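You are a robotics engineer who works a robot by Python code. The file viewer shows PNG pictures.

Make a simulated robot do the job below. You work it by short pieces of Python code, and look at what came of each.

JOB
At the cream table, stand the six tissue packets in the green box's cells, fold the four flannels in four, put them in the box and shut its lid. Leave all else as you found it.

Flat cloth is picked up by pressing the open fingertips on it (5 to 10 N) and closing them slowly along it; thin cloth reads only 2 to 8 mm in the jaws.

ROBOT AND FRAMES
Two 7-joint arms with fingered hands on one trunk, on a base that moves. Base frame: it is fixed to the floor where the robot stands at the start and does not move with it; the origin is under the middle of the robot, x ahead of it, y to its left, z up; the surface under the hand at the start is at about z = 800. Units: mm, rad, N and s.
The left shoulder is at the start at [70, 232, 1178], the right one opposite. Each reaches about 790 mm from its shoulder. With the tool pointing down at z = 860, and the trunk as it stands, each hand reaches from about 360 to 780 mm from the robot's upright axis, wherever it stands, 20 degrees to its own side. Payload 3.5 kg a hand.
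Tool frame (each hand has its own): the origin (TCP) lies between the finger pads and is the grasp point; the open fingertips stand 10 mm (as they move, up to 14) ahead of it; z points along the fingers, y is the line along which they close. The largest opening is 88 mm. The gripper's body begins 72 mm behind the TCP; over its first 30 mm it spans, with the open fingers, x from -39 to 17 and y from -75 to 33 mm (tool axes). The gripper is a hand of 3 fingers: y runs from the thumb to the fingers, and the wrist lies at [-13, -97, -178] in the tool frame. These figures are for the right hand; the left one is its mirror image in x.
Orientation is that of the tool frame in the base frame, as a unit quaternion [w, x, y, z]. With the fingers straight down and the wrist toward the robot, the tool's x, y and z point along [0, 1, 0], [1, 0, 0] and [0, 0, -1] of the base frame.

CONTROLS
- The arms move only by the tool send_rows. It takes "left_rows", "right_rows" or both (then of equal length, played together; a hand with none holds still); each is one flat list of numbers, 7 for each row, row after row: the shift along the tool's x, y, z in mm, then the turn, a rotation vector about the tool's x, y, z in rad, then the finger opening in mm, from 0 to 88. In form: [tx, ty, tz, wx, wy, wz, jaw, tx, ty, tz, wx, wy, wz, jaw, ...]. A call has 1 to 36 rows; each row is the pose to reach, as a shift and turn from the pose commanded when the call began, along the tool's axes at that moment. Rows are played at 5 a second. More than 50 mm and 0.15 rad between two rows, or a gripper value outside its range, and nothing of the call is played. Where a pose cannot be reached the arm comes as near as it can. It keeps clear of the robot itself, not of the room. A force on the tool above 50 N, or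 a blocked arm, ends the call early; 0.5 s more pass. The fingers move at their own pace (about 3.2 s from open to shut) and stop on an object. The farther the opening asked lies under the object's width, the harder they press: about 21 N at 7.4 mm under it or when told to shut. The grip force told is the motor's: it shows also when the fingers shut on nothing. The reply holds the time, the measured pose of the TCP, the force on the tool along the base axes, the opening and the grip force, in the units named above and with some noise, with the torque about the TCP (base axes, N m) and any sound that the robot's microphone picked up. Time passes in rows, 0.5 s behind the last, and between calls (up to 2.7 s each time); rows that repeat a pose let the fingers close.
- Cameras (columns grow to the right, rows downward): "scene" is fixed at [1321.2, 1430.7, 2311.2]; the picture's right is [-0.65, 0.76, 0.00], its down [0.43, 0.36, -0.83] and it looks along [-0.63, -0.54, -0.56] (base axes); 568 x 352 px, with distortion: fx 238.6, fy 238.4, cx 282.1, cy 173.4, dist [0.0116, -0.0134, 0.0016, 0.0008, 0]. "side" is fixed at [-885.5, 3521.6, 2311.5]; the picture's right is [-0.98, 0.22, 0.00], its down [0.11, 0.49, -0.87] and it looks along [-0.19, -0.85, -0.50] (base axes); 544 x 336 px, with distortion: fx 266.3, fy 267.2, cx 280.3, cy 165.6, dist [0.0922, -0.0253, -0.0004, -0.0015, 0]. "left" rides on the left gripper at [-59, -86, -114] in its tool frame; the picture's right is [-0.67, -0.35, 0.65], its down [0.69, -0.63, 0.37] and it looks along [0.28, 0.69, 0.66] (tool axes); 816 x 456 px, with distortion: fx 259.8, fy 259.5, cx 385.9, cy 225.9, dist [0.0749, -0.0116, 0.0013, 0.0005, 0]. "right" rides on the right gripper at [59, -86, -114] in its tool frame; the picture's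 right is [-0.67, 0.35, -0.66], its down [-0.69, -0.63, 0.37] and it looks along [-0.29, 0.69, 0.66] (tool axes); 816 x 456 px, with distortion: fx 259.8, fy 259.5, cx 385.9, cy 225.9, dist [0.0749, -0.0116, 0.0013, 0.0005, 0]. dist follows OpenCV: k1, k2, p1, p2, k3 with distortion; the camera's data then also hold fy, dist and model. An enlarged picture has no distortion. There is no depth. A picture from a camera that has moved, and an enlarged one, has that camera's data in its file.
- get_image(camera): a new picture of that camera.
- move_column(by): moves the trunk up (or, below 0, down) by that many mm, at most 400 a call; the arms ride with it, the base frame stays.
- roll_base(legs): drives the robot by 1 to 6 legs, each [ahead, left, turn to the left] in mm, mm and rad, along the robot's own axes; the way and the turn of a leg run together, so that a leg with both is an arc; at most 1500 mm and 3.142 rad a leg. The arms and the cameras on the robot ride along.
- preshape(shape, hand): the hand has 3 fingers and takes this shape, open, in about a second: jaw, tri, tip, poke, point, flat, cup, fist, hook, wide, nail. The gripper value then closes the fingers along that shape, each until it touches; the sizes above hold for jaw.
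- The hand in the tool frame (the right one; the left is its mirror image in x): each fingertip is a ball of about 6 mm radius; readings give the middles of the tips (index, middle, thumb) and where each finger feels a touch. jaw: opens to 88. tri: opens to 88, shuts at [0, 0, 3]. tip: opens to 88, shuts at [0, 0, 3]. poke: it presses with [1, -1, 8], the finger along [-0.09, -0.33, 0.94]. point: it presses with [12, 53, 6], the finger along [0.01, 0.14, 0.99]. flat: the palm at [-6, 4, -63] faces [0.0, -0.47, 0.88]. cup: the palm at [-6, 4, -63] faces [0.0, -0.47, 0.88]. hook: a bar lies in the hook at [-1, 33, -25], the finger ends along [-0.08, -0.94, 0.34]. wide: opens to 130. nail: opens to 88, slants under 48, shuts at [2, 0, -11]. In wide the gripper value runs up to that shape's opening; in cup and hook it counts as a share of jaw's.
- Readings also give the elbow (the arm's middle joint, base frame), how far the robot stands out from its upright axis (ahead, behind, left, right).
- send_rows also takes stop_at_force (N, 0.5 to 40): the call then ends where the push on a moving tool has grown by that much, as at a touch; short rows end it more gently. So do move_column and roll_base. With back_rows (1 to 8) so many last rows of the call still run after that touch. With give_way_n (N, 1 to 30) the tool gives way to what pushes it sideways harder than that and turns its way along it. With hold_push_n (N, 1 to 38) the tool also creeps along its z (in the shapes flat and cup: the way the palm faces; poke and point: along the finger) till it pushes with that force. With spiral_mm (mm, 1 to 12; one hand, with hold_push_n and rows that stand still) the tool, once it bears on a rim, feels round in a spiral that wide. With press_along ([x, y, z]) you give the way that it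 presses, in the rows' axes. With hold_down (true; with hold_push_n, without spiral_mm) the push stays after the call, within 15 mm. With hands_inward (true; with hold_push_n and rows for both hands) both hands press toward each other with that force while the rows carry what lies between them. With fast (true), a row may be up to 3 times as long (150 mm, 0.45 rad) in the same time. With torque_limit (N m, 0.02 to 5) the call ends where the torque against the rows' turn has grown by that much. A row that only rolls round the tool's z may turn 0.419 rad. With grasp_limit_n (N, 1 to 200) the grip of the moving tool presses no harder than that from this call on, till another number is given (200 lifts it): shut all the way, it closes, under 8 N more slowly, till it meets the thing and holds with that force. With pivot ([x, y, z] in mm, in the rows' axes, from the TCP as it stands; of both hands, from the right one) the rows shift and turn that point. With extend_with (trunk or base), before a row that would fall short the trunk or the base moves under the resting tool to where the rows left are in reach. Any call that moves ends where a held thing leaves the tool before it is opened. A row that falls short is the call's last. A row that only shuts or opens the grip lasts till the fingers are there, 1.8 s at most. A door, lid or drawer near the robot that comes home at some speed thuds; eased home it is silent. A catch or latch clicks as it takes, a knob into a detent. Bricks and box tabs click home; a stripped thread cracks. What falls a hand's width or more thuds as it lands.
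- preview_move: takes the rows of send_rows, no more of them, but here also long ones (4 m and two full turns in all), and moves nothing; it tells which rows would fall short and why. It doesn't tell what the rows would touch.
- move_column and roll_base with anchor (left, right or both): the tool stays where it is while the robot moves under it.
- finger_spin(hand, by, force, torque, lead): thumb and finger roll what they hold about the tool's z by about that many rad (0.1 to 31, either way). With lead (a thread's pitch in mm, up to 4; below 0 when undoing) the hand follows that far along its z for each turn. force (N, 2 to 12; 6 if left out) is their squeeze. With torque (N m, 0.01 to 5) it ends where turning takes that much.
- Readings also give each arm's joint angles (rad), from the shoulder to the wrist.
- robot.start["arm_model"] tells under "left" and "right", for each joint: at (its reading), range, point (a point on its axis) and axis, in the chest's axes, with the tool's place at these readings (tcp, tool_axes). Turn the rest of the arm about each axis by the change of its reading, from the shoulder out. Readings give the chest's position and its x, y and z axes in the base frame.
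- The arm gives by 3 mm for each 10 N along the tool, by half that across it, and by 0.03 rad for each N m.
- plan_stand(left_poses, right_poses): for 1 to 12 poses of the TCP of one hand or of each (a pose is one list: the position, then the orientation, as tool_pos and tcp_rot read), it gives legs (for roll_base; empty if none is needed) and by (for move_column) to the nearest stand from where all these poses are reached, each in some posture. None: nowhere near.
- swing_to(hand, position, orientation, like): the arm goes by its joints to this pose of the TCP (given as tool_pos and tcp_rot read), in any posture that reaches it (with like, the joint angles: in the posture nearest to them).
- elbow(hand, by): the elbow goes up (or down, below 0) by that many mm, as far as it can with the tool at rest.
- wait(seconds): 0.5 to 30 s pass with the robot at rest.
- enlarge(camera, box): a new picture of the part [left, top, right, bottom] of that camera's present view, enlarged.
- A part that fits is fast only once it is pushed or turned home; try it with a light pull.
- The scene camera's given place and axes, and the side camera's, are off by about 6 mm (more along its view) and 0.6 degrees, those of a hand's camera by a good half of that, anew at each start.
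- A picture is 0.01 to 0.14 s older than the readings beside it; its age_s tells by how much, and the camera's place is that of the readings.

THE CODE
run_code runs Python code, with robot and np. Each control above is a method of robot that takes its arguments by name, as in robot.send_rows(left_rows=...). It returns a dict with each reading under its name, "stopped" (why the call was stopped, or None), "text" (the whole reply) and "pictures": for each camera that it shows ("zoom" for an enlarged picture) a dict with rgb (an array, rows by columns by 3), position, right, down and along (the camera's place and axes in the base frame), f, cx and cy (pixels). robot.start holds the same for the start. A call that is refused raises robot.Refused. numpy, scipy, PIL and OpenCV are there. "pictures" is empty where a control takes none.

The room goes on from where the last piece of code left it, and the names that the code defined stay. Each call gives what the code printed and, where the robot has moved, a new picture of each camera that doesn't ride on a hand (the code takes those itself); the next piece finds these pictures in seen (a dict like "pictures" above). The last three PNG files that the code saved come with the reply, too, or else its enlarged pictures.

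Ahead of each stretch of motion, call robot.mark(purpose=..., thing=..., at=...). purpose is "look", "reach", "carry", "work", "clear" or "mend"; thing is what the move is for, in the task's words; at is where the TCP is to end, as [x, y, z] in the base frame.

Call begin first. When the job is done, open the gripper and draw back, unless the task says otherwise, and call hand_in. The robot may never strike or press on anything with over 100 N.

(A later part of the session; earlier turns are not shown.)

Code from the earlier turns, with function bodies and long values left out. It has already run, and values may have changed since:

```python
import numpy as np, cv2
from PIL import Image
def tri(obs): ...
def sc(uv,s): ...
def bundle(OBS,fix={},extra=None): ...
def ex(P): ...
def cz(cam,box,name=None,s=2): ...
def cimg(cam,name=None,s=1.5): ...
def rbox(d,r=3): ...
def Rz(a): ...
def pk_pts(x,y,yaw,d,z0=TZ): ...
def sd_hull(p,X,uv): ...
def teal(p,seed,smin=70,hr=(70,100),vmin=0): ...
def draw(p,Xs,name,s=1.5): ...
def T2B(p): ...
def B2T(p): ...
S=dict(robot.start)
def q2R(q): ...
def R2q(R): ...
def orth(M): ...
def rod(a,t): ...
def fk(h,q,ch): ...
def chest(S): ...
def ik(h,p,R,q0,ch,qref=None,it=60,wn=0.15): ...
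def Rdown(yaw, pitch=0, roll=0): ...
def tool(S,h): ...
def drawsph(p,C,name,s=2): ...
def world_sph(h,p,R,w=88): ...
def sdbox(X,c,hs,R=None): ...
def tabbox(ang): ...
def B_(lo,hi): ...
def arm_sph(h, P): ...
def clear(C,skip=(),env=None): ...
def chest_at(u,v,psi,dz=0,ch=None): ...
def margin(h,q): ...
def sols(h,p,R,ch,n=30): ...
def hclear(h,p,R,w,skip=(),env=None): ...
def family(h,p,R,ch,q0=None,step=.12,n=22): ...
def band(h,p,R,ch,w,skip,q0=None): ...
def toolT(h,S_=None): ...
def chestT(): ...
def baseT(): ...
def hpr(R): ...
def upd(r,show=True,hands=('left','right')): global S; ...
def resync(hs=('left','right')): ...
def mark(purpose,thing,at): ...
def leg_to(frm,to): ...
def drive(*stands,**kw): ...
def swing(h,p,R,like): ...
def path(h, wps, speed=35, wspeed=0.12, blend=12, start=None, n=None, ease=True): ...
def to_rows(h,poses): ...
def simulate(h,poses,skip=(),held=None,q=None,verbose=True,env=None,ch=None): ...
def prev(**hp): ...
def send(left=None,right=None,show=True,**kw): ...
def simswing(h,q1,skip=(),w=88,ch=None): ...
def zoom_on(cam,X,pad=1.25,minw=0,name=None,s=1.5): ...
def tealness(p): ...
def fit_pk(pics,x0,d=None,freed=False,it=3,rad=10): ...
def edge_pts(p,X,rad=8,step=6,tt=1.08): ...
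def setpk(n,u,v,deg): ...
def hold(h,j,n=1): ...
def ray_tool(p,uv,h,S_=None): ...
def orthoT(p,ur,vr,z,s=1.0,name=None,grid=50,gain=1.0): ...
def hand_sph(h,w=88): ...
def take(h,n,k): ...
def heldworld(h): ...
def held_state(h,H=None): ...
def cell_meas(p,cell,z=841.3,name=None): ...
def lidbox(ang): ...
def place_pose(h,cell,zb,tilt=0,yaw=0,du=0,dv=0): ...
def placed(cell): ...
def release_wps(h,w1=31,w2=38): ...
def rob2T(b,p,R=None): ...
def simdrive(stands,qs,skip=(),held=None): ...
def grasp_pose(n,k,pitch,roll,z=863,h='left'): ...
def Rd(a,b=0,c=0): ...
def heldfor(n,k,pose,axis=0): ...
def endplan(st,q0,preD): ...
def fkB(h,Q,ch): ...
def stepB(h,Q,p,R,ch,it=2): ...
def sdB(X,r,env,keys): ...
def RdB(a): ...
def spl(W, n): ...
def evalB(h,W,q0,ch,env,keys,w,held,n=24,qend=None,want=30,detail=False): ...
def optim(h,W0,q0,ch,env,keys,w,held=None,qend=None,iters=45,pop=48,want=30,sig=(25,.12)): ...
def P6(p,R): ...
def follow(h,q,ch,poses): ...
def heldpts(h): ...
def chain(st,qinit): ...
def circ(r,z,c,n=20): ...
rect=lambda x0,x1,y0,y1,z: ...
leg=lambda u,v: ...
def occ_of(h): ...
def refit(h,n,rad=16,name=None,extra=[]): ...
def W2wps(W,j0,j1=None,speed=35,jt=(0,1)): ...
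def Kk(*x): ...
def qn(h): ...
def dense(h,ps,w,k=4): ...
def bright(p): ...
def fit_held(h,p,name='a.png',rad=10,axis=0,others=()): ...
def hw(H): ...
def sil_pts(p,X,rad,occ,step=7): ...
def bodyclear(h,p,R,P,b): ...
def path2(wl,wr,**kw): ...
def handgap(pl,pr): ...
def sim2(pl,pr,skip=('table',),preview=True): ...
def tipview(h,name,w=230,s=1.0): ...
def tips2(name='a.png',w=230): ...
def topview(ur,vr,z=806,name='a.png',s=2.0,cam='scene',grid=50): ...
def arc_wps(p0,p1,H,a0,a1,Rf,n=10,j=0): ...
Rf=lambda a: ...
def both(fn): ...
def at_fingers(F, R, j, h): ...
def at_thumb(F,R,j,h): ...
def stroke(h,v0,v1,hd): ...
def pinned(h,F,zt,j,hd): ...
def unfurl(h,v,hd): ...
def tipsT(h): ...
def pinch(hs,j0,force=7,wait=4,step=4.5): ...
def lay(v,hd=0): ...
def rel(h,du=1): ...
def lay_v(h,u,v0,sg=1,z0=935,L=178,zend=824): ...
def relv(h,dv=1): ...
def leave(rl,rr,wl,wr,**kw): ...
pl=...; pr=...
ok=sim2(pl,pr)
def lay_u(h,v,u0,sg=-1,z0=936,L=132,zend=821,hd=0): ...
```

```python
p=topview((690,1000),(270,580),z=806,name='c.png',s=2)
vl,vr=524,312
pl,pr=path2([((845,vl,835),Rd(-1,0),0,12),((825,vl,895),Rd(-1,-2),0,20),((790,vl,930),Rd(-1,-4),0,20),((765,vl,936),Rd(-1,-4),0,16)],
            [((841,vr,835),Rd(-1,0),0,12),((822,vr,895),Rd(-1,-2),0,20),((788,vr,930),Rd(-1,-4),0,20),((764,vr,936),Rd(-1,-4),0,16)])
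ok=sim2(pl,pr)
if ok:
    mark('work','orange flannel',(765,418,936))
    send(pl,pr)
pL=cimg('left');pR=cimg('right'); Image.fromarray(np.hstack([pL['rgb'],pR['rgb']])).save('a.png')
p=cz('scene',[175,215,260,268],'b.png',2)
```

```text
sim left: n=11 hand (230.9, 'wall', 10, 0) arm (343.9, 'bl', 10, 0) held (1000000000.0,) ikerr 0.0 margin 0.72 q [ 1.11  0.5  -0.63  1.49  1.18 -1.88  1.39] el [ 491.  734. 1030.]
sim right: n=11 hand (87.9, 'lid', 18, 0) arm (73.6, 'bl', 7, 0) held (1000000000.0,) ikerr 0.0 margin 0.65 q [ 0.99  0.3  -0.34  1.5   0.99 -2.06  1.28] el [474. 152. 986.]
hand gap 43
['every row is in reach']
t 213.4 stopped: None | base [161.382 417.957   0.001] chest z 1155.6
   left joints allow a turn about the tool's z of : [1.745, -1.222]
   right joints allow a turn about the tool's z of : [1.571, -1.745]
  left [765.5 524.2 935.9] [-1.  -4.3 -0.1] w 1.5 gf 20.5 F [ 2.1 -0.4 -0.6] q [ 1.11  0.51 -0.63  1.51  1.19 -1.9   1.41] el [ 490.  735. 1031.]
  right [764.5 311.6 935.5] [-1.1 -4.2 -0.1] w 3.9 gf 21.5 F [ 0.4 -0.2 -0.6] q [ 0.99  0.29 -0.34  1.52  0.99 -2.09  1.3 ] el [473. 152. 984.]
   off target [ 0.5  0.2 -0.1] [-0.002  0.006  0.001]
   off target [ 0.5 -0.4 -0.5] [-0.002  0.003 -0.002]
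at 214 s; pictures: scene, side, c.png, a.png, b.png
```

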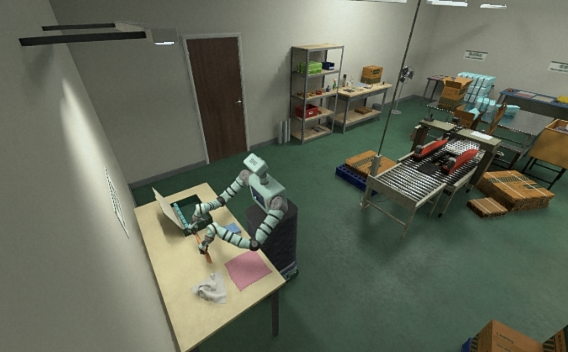

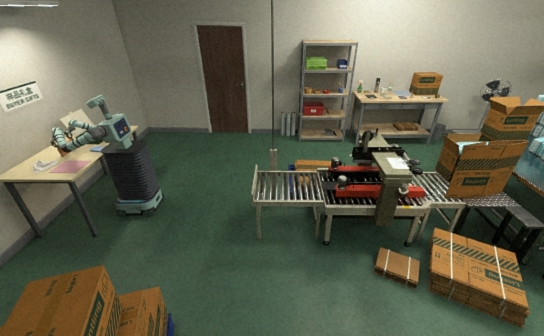

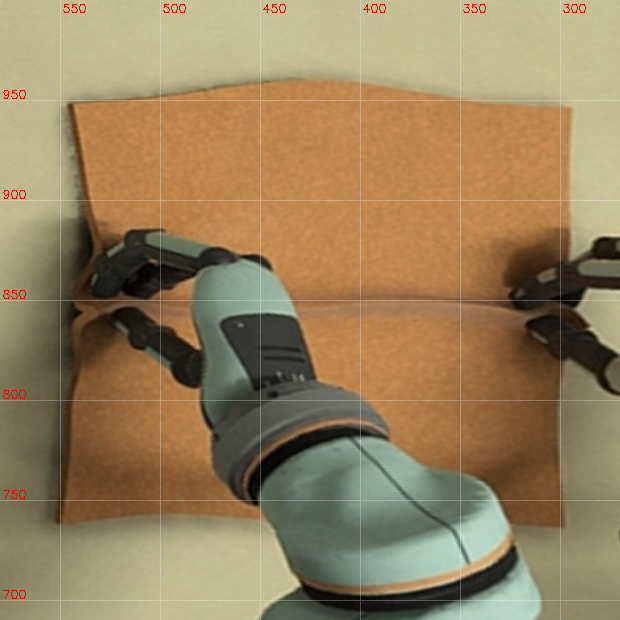

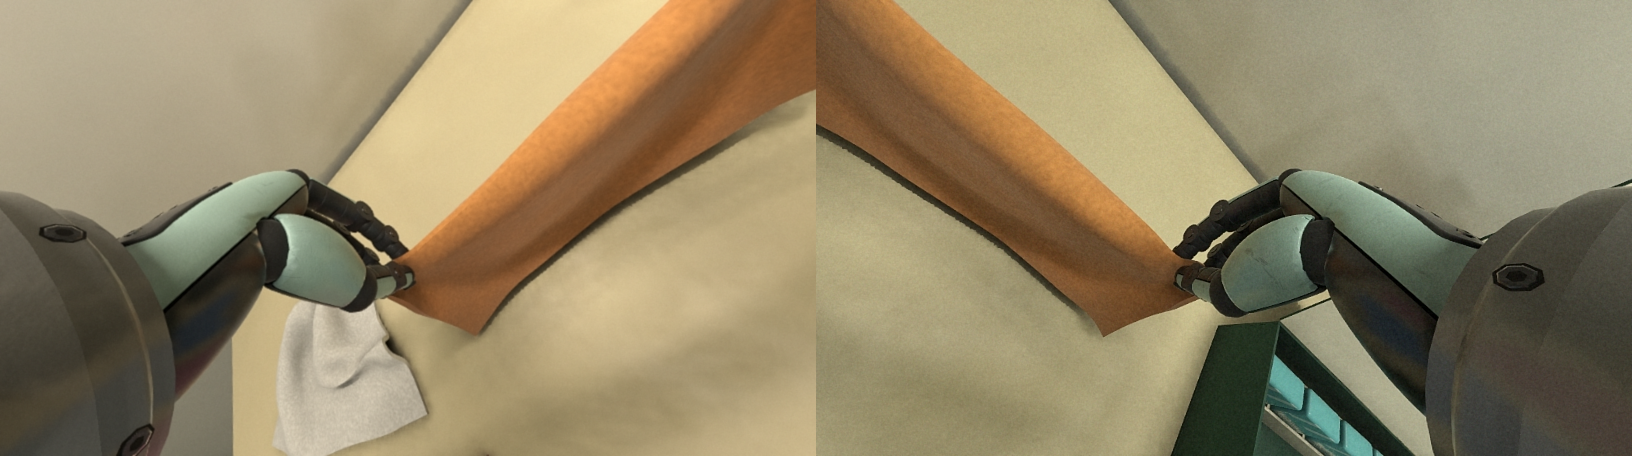

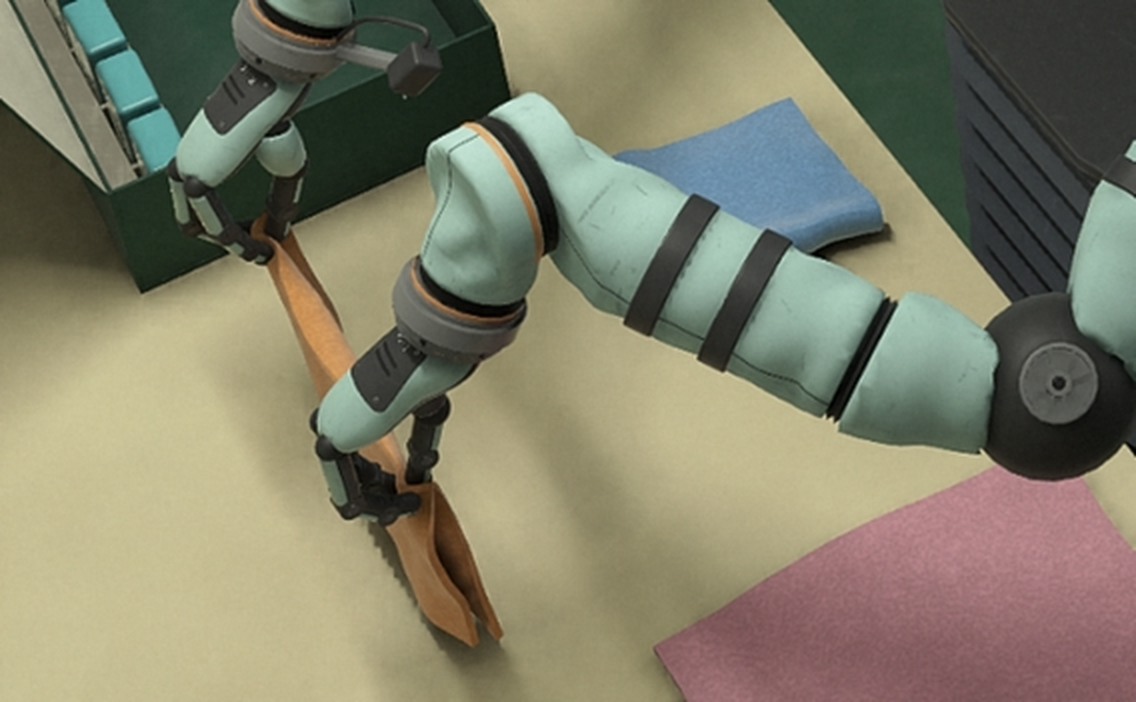

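```python
pl,pr=path2(lay_u('left',524,765.5,-1,hd=-1)[1:],lay_u('right',312,764,-1,hd=-1)[1:])
ok=sim2(pl,pr)
if ok:
    mark('work','orange flannel',(633,418,821))
    send(pl,pr)
pL=cimg('left');pR=cimg('right'); Image.fromarray(np.hstack([pL['rgb'],pR['rgb']])).save('a.png')
p=cz('scene',[180,220,265,273],'b.png',2)
orthoT(p,(590,810),(260,580),812,2.5,'c.png')
```

```text
sim left: n=16 hand (270.5, 'bf', 21, 12) arm (360.2, 'bf', 10, 12) held (1000000000.0,) ikerr 0.0 margin 0.45 q [ 0.6   0.62 -0.9   2.07  0.43 -1.69  1.69] el [376. 798. 932.]
sim right: n=16 hand (89.0, 'bf', 18, 15) arm (84.3, 'bf', 7, 5) held (1000000000.0,) ikerr 0.0 margin 0.45 q [ 0.43  0.45 -0.7   2.07  0.32 -1.68  1.46] el [331.  77. 891.]
hand gap 44
['every row is in reach']
t 220.7 stopped: None | base [161.382 417.957   0.001] chest z 1155.1
   left joints allow a turn about the tool's z of : [1.396, -1.222]
   right joints allow a turn about the tool's z of : [0.873, -5.585]
  left [632.6 524.3 822.2] [-1.  14.7 -0.2] w 0.0 gf 20.9 F [ 1.7 -1.6 -0.1] q [ 0.6   0.62 -0.9   2.08  0.45 -1.7   1.69] el [373. 799. 932.]
  right [631.8 311.7 821.2] [-1.  14.7 -0.1] w 3.8 gf 21.1 F [0.8 1.7 2.4] q [ 0.43  0.45 -0.7   2.07  0.34 -1.69  1.45] el [330.  77. 890.]
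   off target [-0.9  0.3  1.2] [-0.003  0.004 -0.001]
   off target [-0.2 -0.3  0.2] [-0.002  0.006  0.   ]
at 221 s; pictures: scene, side, a.png, b.png, c.png
```

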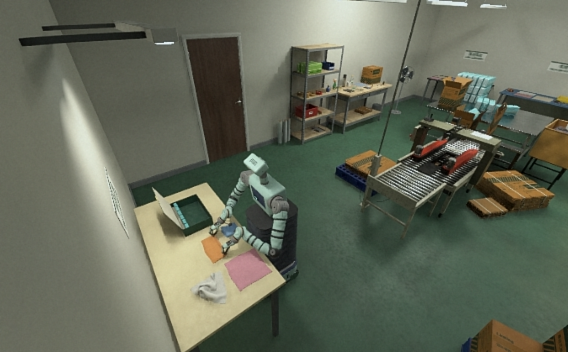

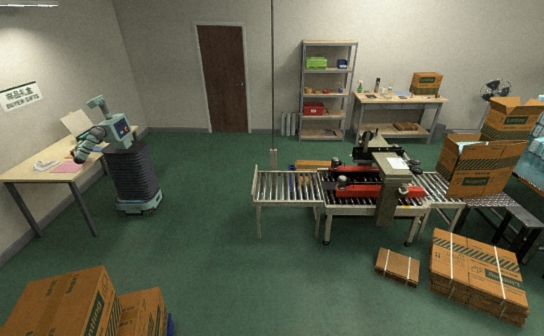

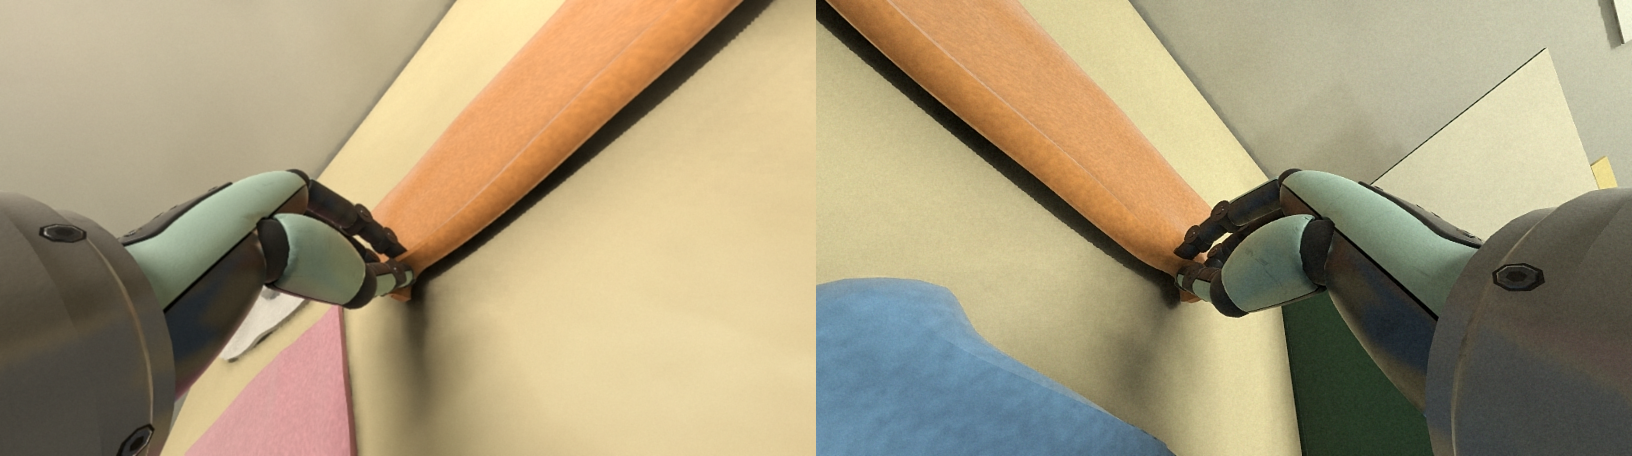

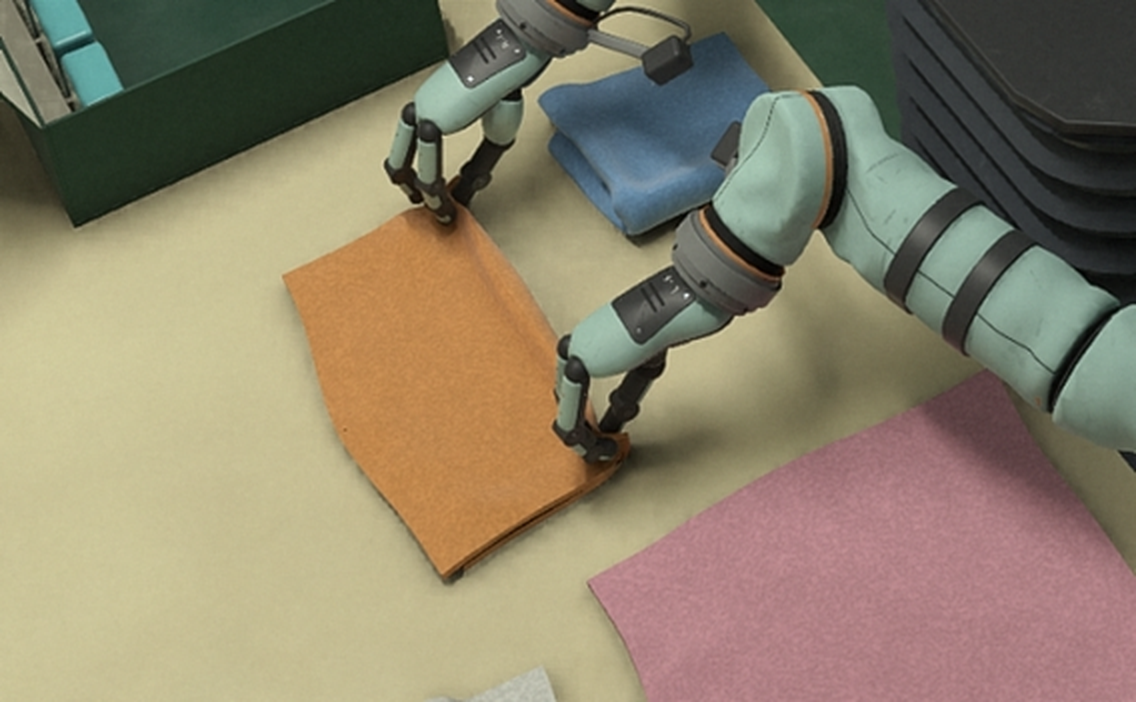

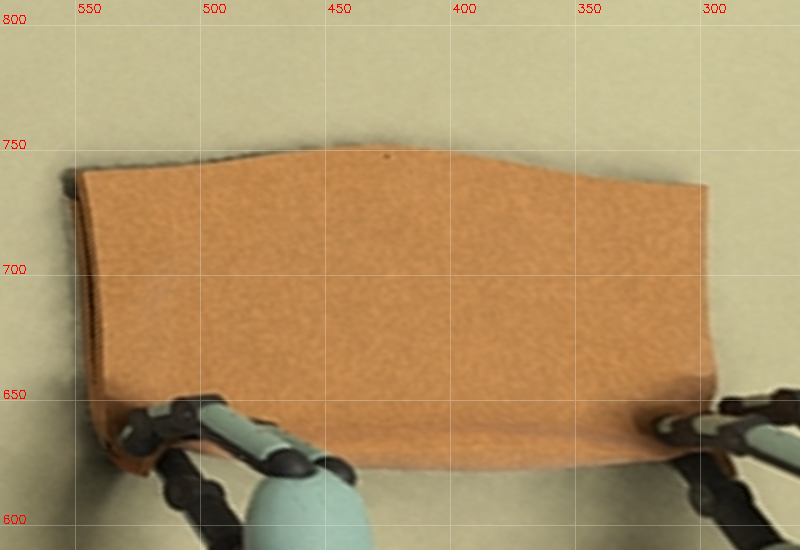

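```python
rl,rr=rel('left',-1),rel('right',-1)
wl=[((622,524,850),Rd(-8,12),40,20),((630,490,868),Rd(-50,4),44),((641,430,856),Rd(-88,0),44),((641,422,836),Rd(-90,0),44,15)]
wr=[((622,312,850),Rd(8,12),40,20),((680,330,868),Rd(50,4),44),((716,410,856),Rd(88,0),44),((716,422,836),Rd(90,0),44,15)]
pl,pr=leave(rl,rr,wl,wr)
ok=sim2(pl,pr)
```

```text
sim left: n=19 hand (191.7, 'bl', 5, 18) arm (341.9, 'bl', 10, 18) held (1000000000.0,) ikerr 0.0 margin 0.36 q [ 1.14  0.6  -1.09  1.49  1.84 -1.15 -0.33] el [ 489.  753. 1037.]
sim right: n=19 hand (86.3, 'bl', 18, 6) arm (89.0, 'bf', 9, 8) held (1000000000.0,) ikerr 0.0 margin 0.36 q [ 1.14  0.36 -0.79  1.03  1.85 -1.42 -0.55] el [ 496.  156. 1021.]
hand gap 20
['every row is in reach']
at 221 s; pictures: scene, side
```

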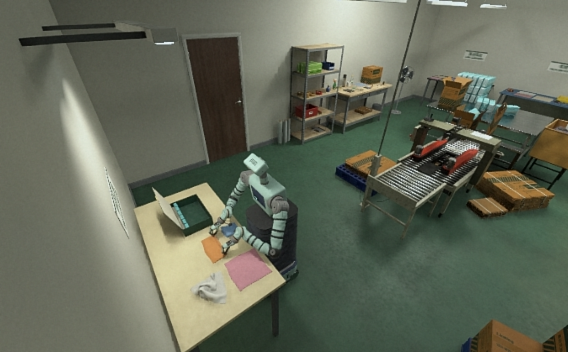

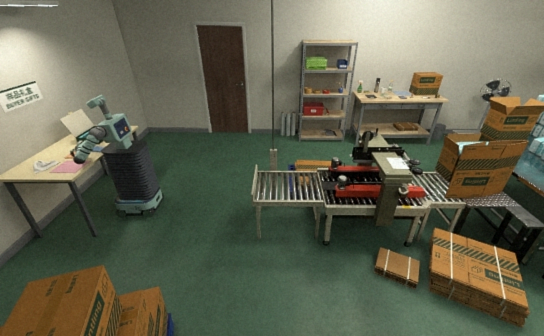

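```python
mark('reach','orange flannel',(678,422,836))
send(pl,pr)
pL=cimg('left');pR=cimg('right'); Image.fromarray(np.hstack([pL['rgb'],pR['rgb']])).save('a.png')
p=cz('scene',[180,220,265,273],'b.png',2)
orthoT(p,(590,810),(260,580),812,2.5,'c.png')
```

```text
t 225.1 stopped: None | base [161.382 417.957   0.001] chest z 1156.2
   left joints allow a turn about the tool's z of : [1.222, -2.269]
   right joints allow a turn about the tool's z of : [1.571, -0.524]
  left [640.6 422.3 836.3] [-89.8   0.2  -0.6] w 42.0 gf 0.1 F [2.8 0.  0.5] q [ 1.12  0.6  -1.06  1.51  1.83 -1.18 -0.3 ] el [ 485.  754. 1034.]
  right [716.2 422.6 835.1] [90.1 -0.3  0.2] w 43.1 gf 0.0 F [ 1.3 -0.4  1.5] q [ 1.13  0.35 -0.78  1.05  1.83 -1.44 -0.52] el [ 495.  156. 1019.]
   off target [-0.4  0.3  0.3] [-0.003  0.01   0.004]
   off target [ 0.2  0.6 -0.9] [-0.004  0.004  0.002]
at 225 s; pictures: scene, side, a.png, b.png, c.png
```

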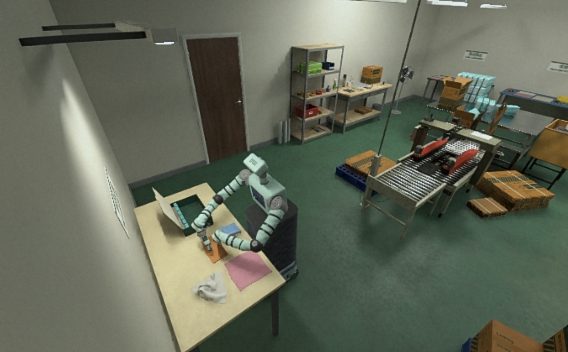

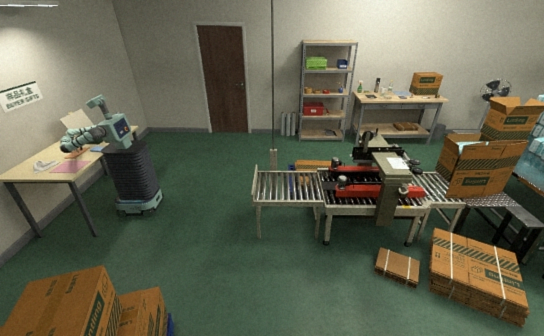

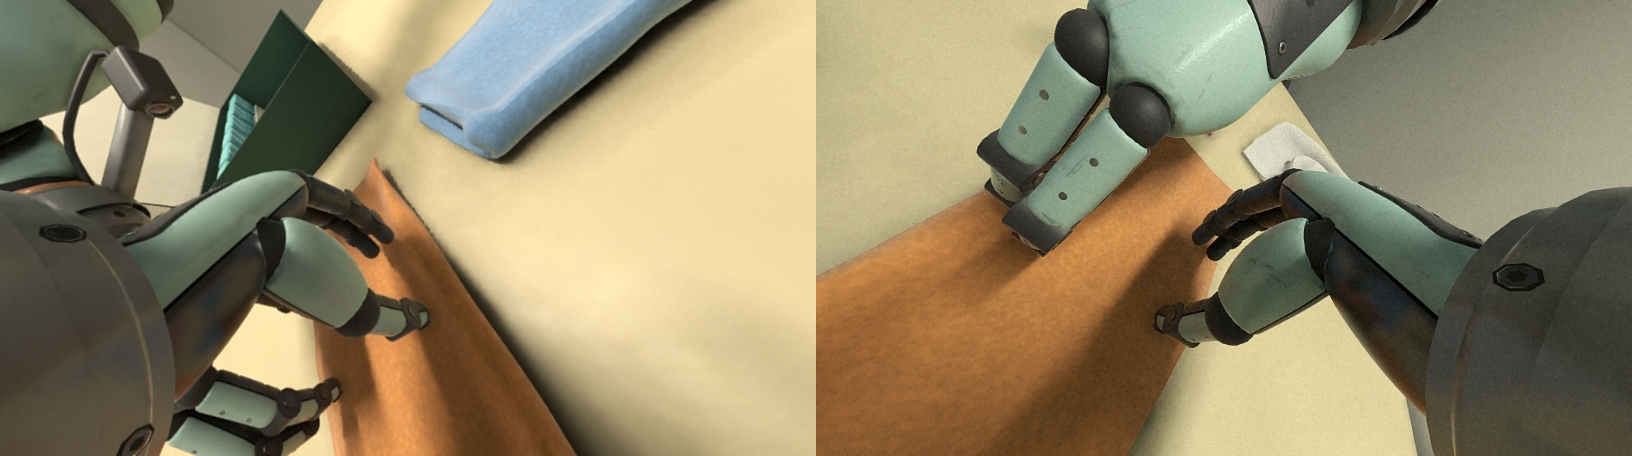

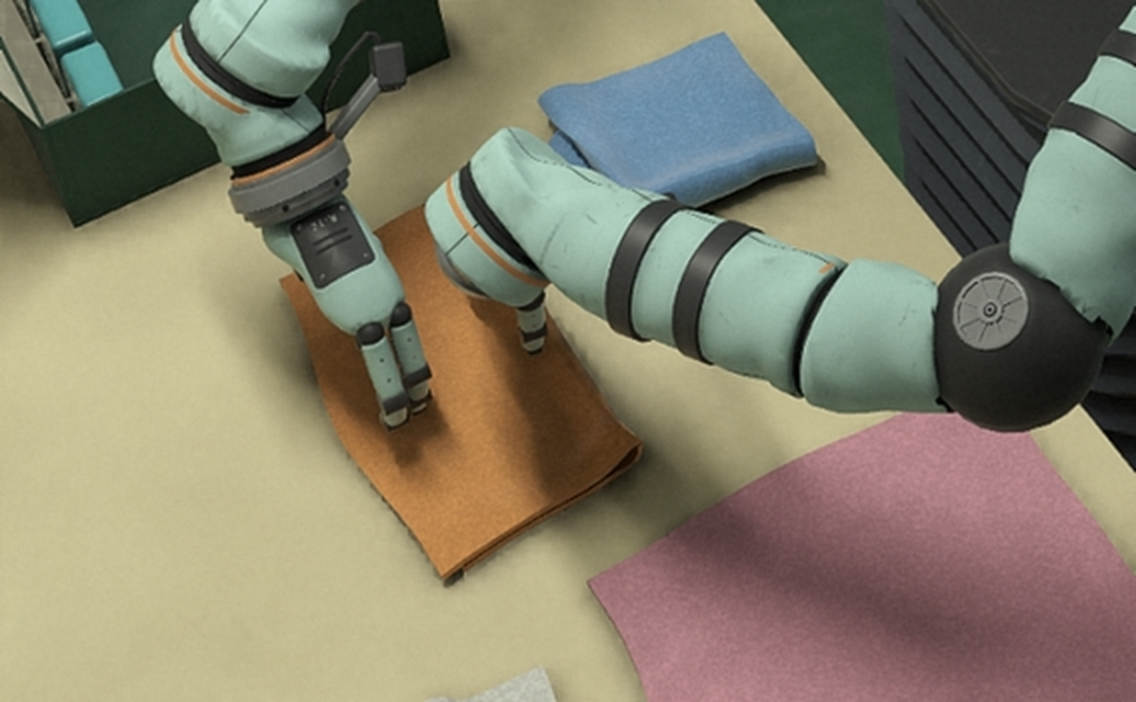

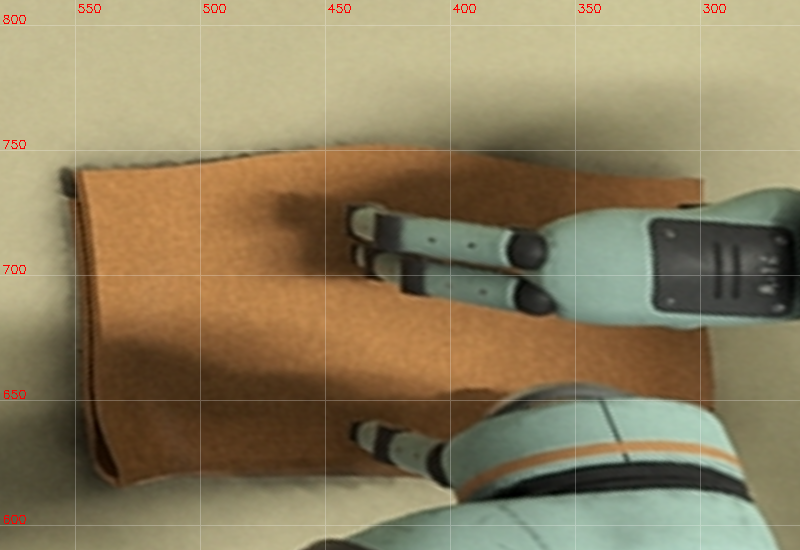

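```python
pl,pr=path2([((641,423,823),Rd(-90,0),44,10)],[((716,423,823),Rd(90,0),44,10)])
send(pl,pr,show=False)
pinch(('left','right'),44,8,wait=3)
pL=cimg('left');pR=cimg('right'); Image.fromarray(np.hstack([pL['rgb'],pR['rgb']])).save('a.png')
p=cz('scene',[180,220,265,273],'b.png',2)
orthoT(p,(590,810),(260,580),812,2.5,'c.png')
```

```text
t 231.0 stopped: None | base [161.382 417.957   0.001] chest z 1156.3
   left_mean force : [1.89, -0.94, 6.37]
   right_mean force : [-1.03, -0.04, 6.58]
   left joints allow a turn about the tool's z of : [1.222, -2.618]
   right joints allow a turn about the tool's z of : [1.571, -0.349]
  left [640.4 422.1 815.2] [-89.8   0.3  -0.3] w 11.3 gf 20.8 F [ 1.  -0.5  8.1] q [ 1.08  0.57 -1.06  1.46  1.8  -1.15 -0.36] el [ 481.  749. 1022.]
  right [715.9 423.4 815. ] [90.  -0.1  0.1] w 10.6 gf 21.2 F [0.2 0.7 7.9] q [ 1.12  0.32 -0.77  0.99  1.81 -1.4  -0.59] el [ 491.  163. 1012.]
   off target [-0.6 -0.9 -7.8] [-0.005  0.006  0.004]
   off target [-0.1  0.4 -8. ] [-0.002  0.002 -0.   ]
left tips [[638.5, 414.3, 813.4], [650.7, 410.3, 813.2], [643.6, 430.7, 814.2]]
right tips [[710.9, 433.7, 812.0], [725.4, 434.2, 812.1], [714.2, 416.2, 813.7]]
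at 231 s; pictures: scene, side, a.png, b.png, c.png
```

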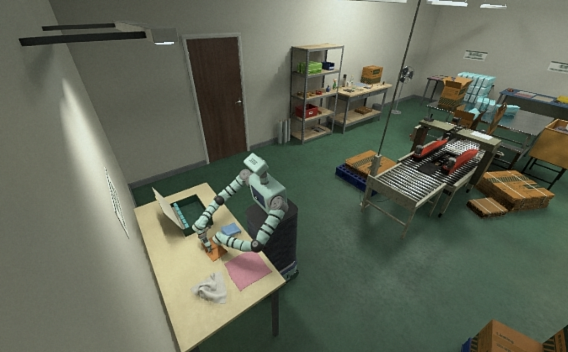

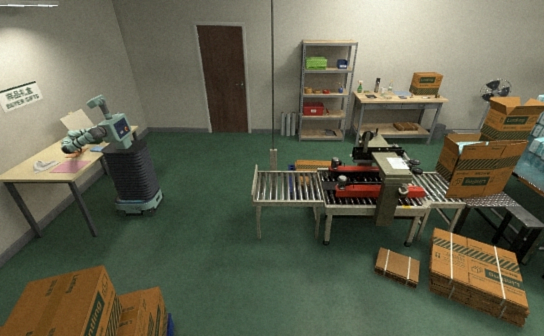

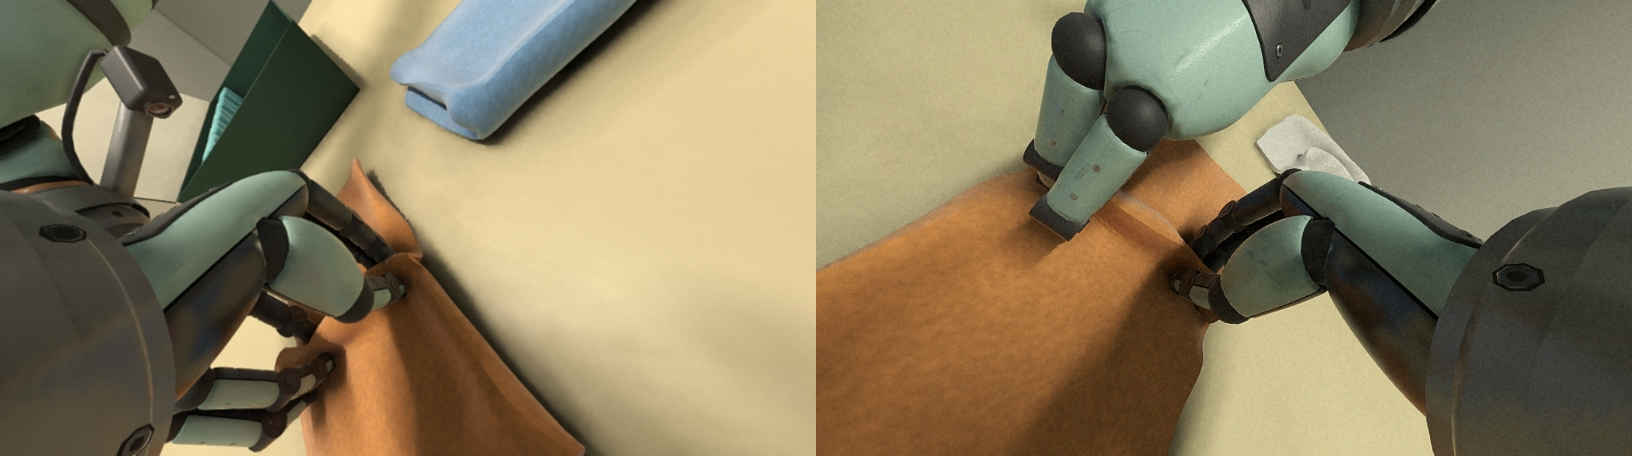

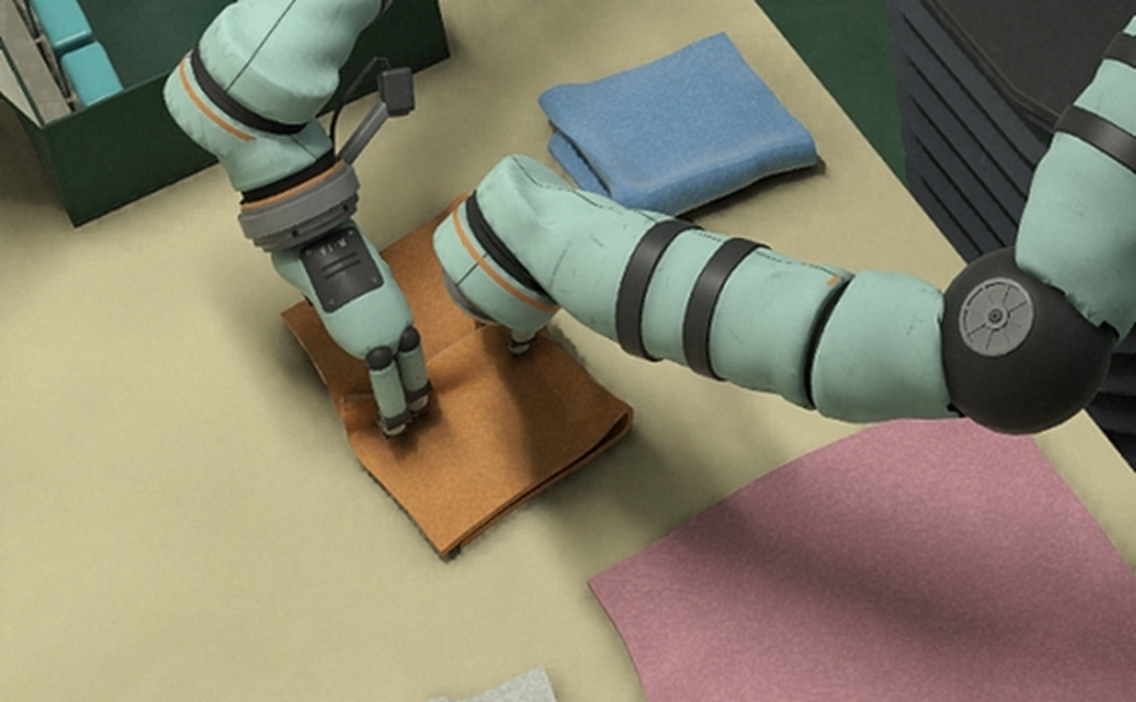

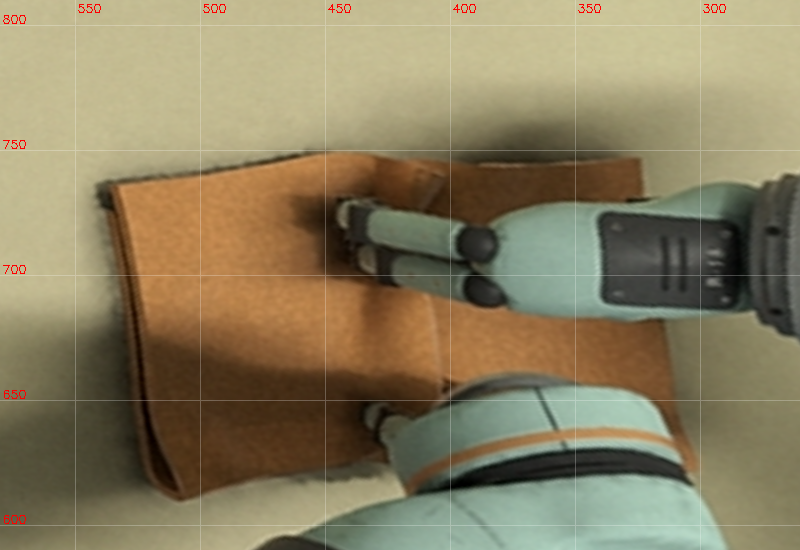

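```python
pl,pr=path2([((640.5,421,840),Rd(-90,0),0,12),((640.5,405,905),Rd(-90,0),0,20),((640.5,400,936),Rd(-90,0),0,16)],
            [((716,422,840),Rd(90,0),0,12),((716,405,905),Rd(90,0),0,20),((716,400,936),Rd(90,0),0,16)])
ok=sim2(pl,pr)
if ok:
    mark('work','orange flannel',(678,400,936))
    send(pl,pr)
pL=cimg('left');pR=cimg('right'); Image.fromarray(np.hstack([pL['rgb'],pR['rgb']])).save('a.png')
p=cz('scene',[180,215,250,258],'b.png',2)
p2=cz('side',[55,120,125,163],'c.png',2)
```

```text
sim left: n=9 hand (188.4, 'bl', 5, 6) arm (336.4, 'bl', 10, 0) held (1000000000.0,) ikerr 0.0 margin 0.91 q [ 1.31  0.62 -1.03  1.57  1.95 -1.3  -0.12] el [ 510.  745. 1089.]
sim right: n=9 hand (133.0, 'bl', 20, 0) arm (82.9, 'bl', 7, 0) held (1000000000.0,) ikerr 0.0 margin 0.72 q [ 1.24  0.49 -0.74  1.22  2.   -1.6  -0.32] el [ 509.  125. 1063.]
hand gap 20
['every row is in reach']
t 233.3 stopped: None | base [161.382 417.957   0.001] chest z 1156.1
   left joints allow a turn about the tool's z of : [1.222, -2.618]
   right joints allow a turn about the tool's z of : [1.571, -0.873]
  left [640.3 400.1 936. ] [-90.2  -0.1  -0.1] w 3.5 gf 21.0 F [ 1.1 -0.4 -0.5] q [ 1.31  0.63 -1.03  1.6   1.95 -1.3  -0.1 ] el [ 509.  746. 1091.]
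  right [716.  398.9 936.1] [90.  -0.1  0.2] w 9.0 gf 20.6 F [ 0.5 -0.9 -1. ] q [ 1.24  0.5  -0.74  1.24  2.   -1.61 -0.3 ] el [ 509.  121. 1063.]
   off target [-0.2  0.1  0. ] [ 0.002  0.002 -0.004]
   off target [-0.  -1.1  0.1] [-0.002  0.004 -0.   ]
at 235 s; pictures: scene, side, a.png, b.png, c.png
```

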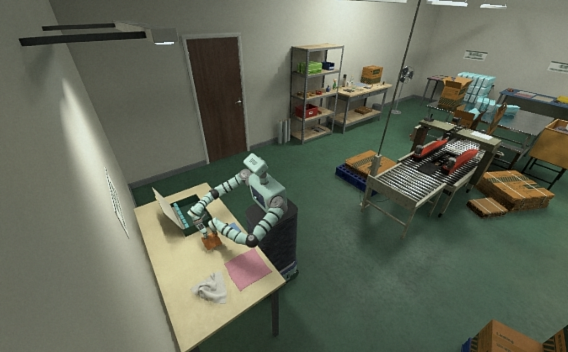

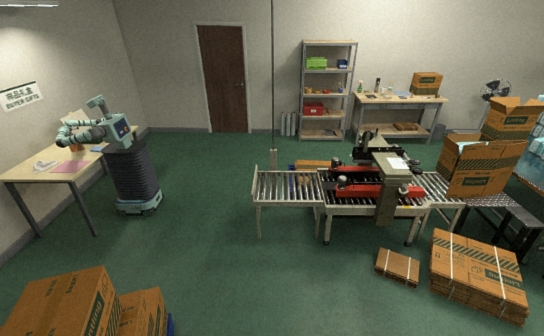

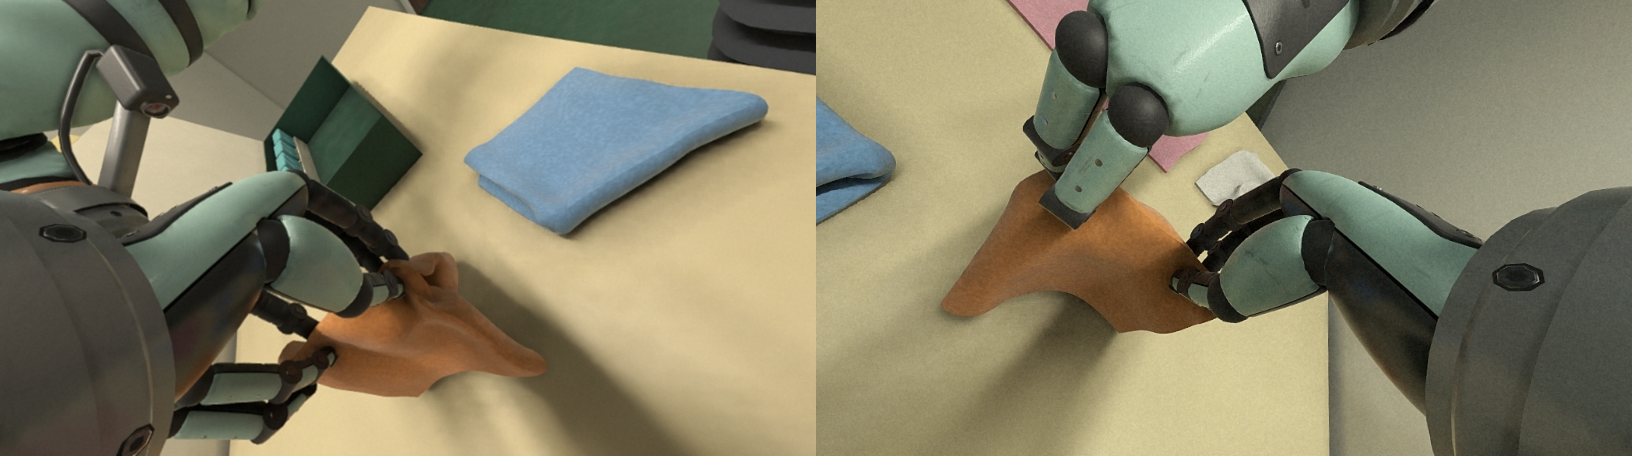

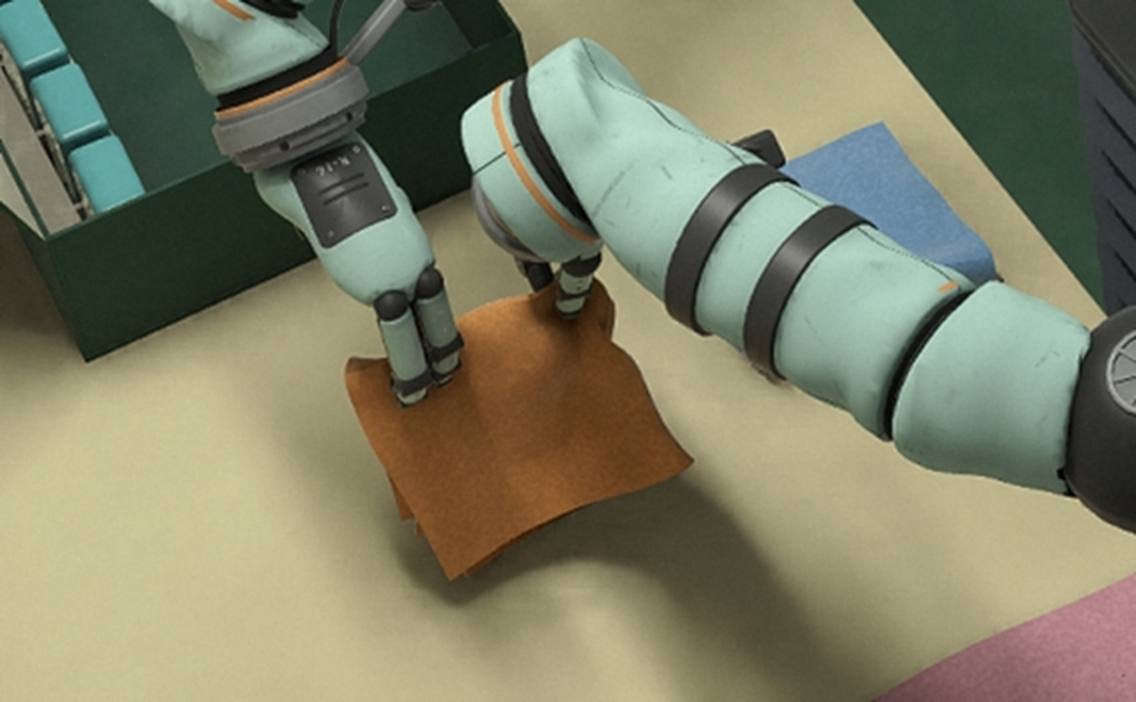

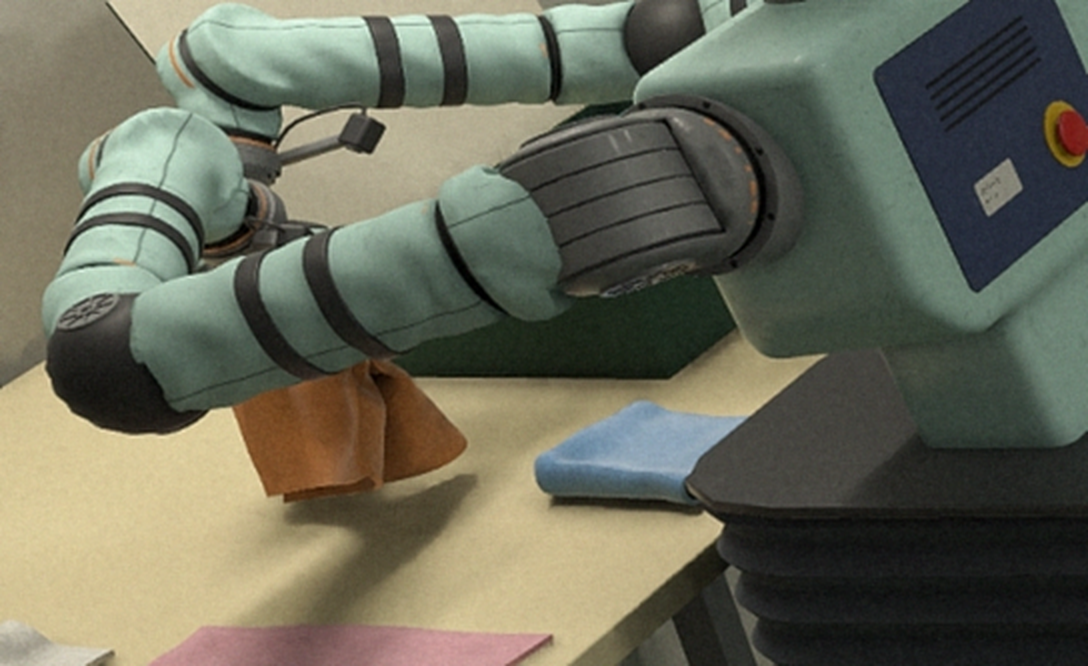

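```python
def triT(obs):
    X,e=tri(obs); return B2T(X).round(1),e
print('lead near',triT([(p,sc((692,461),2)),(pL,(545,368))]))
print('lead far',triT([(p,sc((449,580),2)),(pL,(417,396)),(p2,sc((268,497),2))]))
print('trail near',triT([(p2,sc((466,445),2)),(pR,(944-816,305))]))
print('trail far',triT([(p,sc((401,519),2)),(pR,(1120-816,332))]))
```

```text
lead near (array([620.2, 463.5, 861.8]), array([0.1, 0.1]))
lead far (array([731.1, 428.4, 824. ]), array([0.3, 0.2, 0.3]))
trail near (array([634.7, 344.2, 825.4]), array([0.6, 0.6]))
trail far (array([735.9, 386.9, 828.8]), array([0.7, 0.7]))
at 235 s; pictures: none, as the robot has not moved
```

```python
z1=cz('left',[300,210,580,410],'a.png',1.8)
z2=cz('right',[100,140,440,350],'b.png',1.8)
z3=cz('side',[66,138,90,155],'c.png',2)
```

```text
at 235 s; pictures: a.png, b.png, c.png
```

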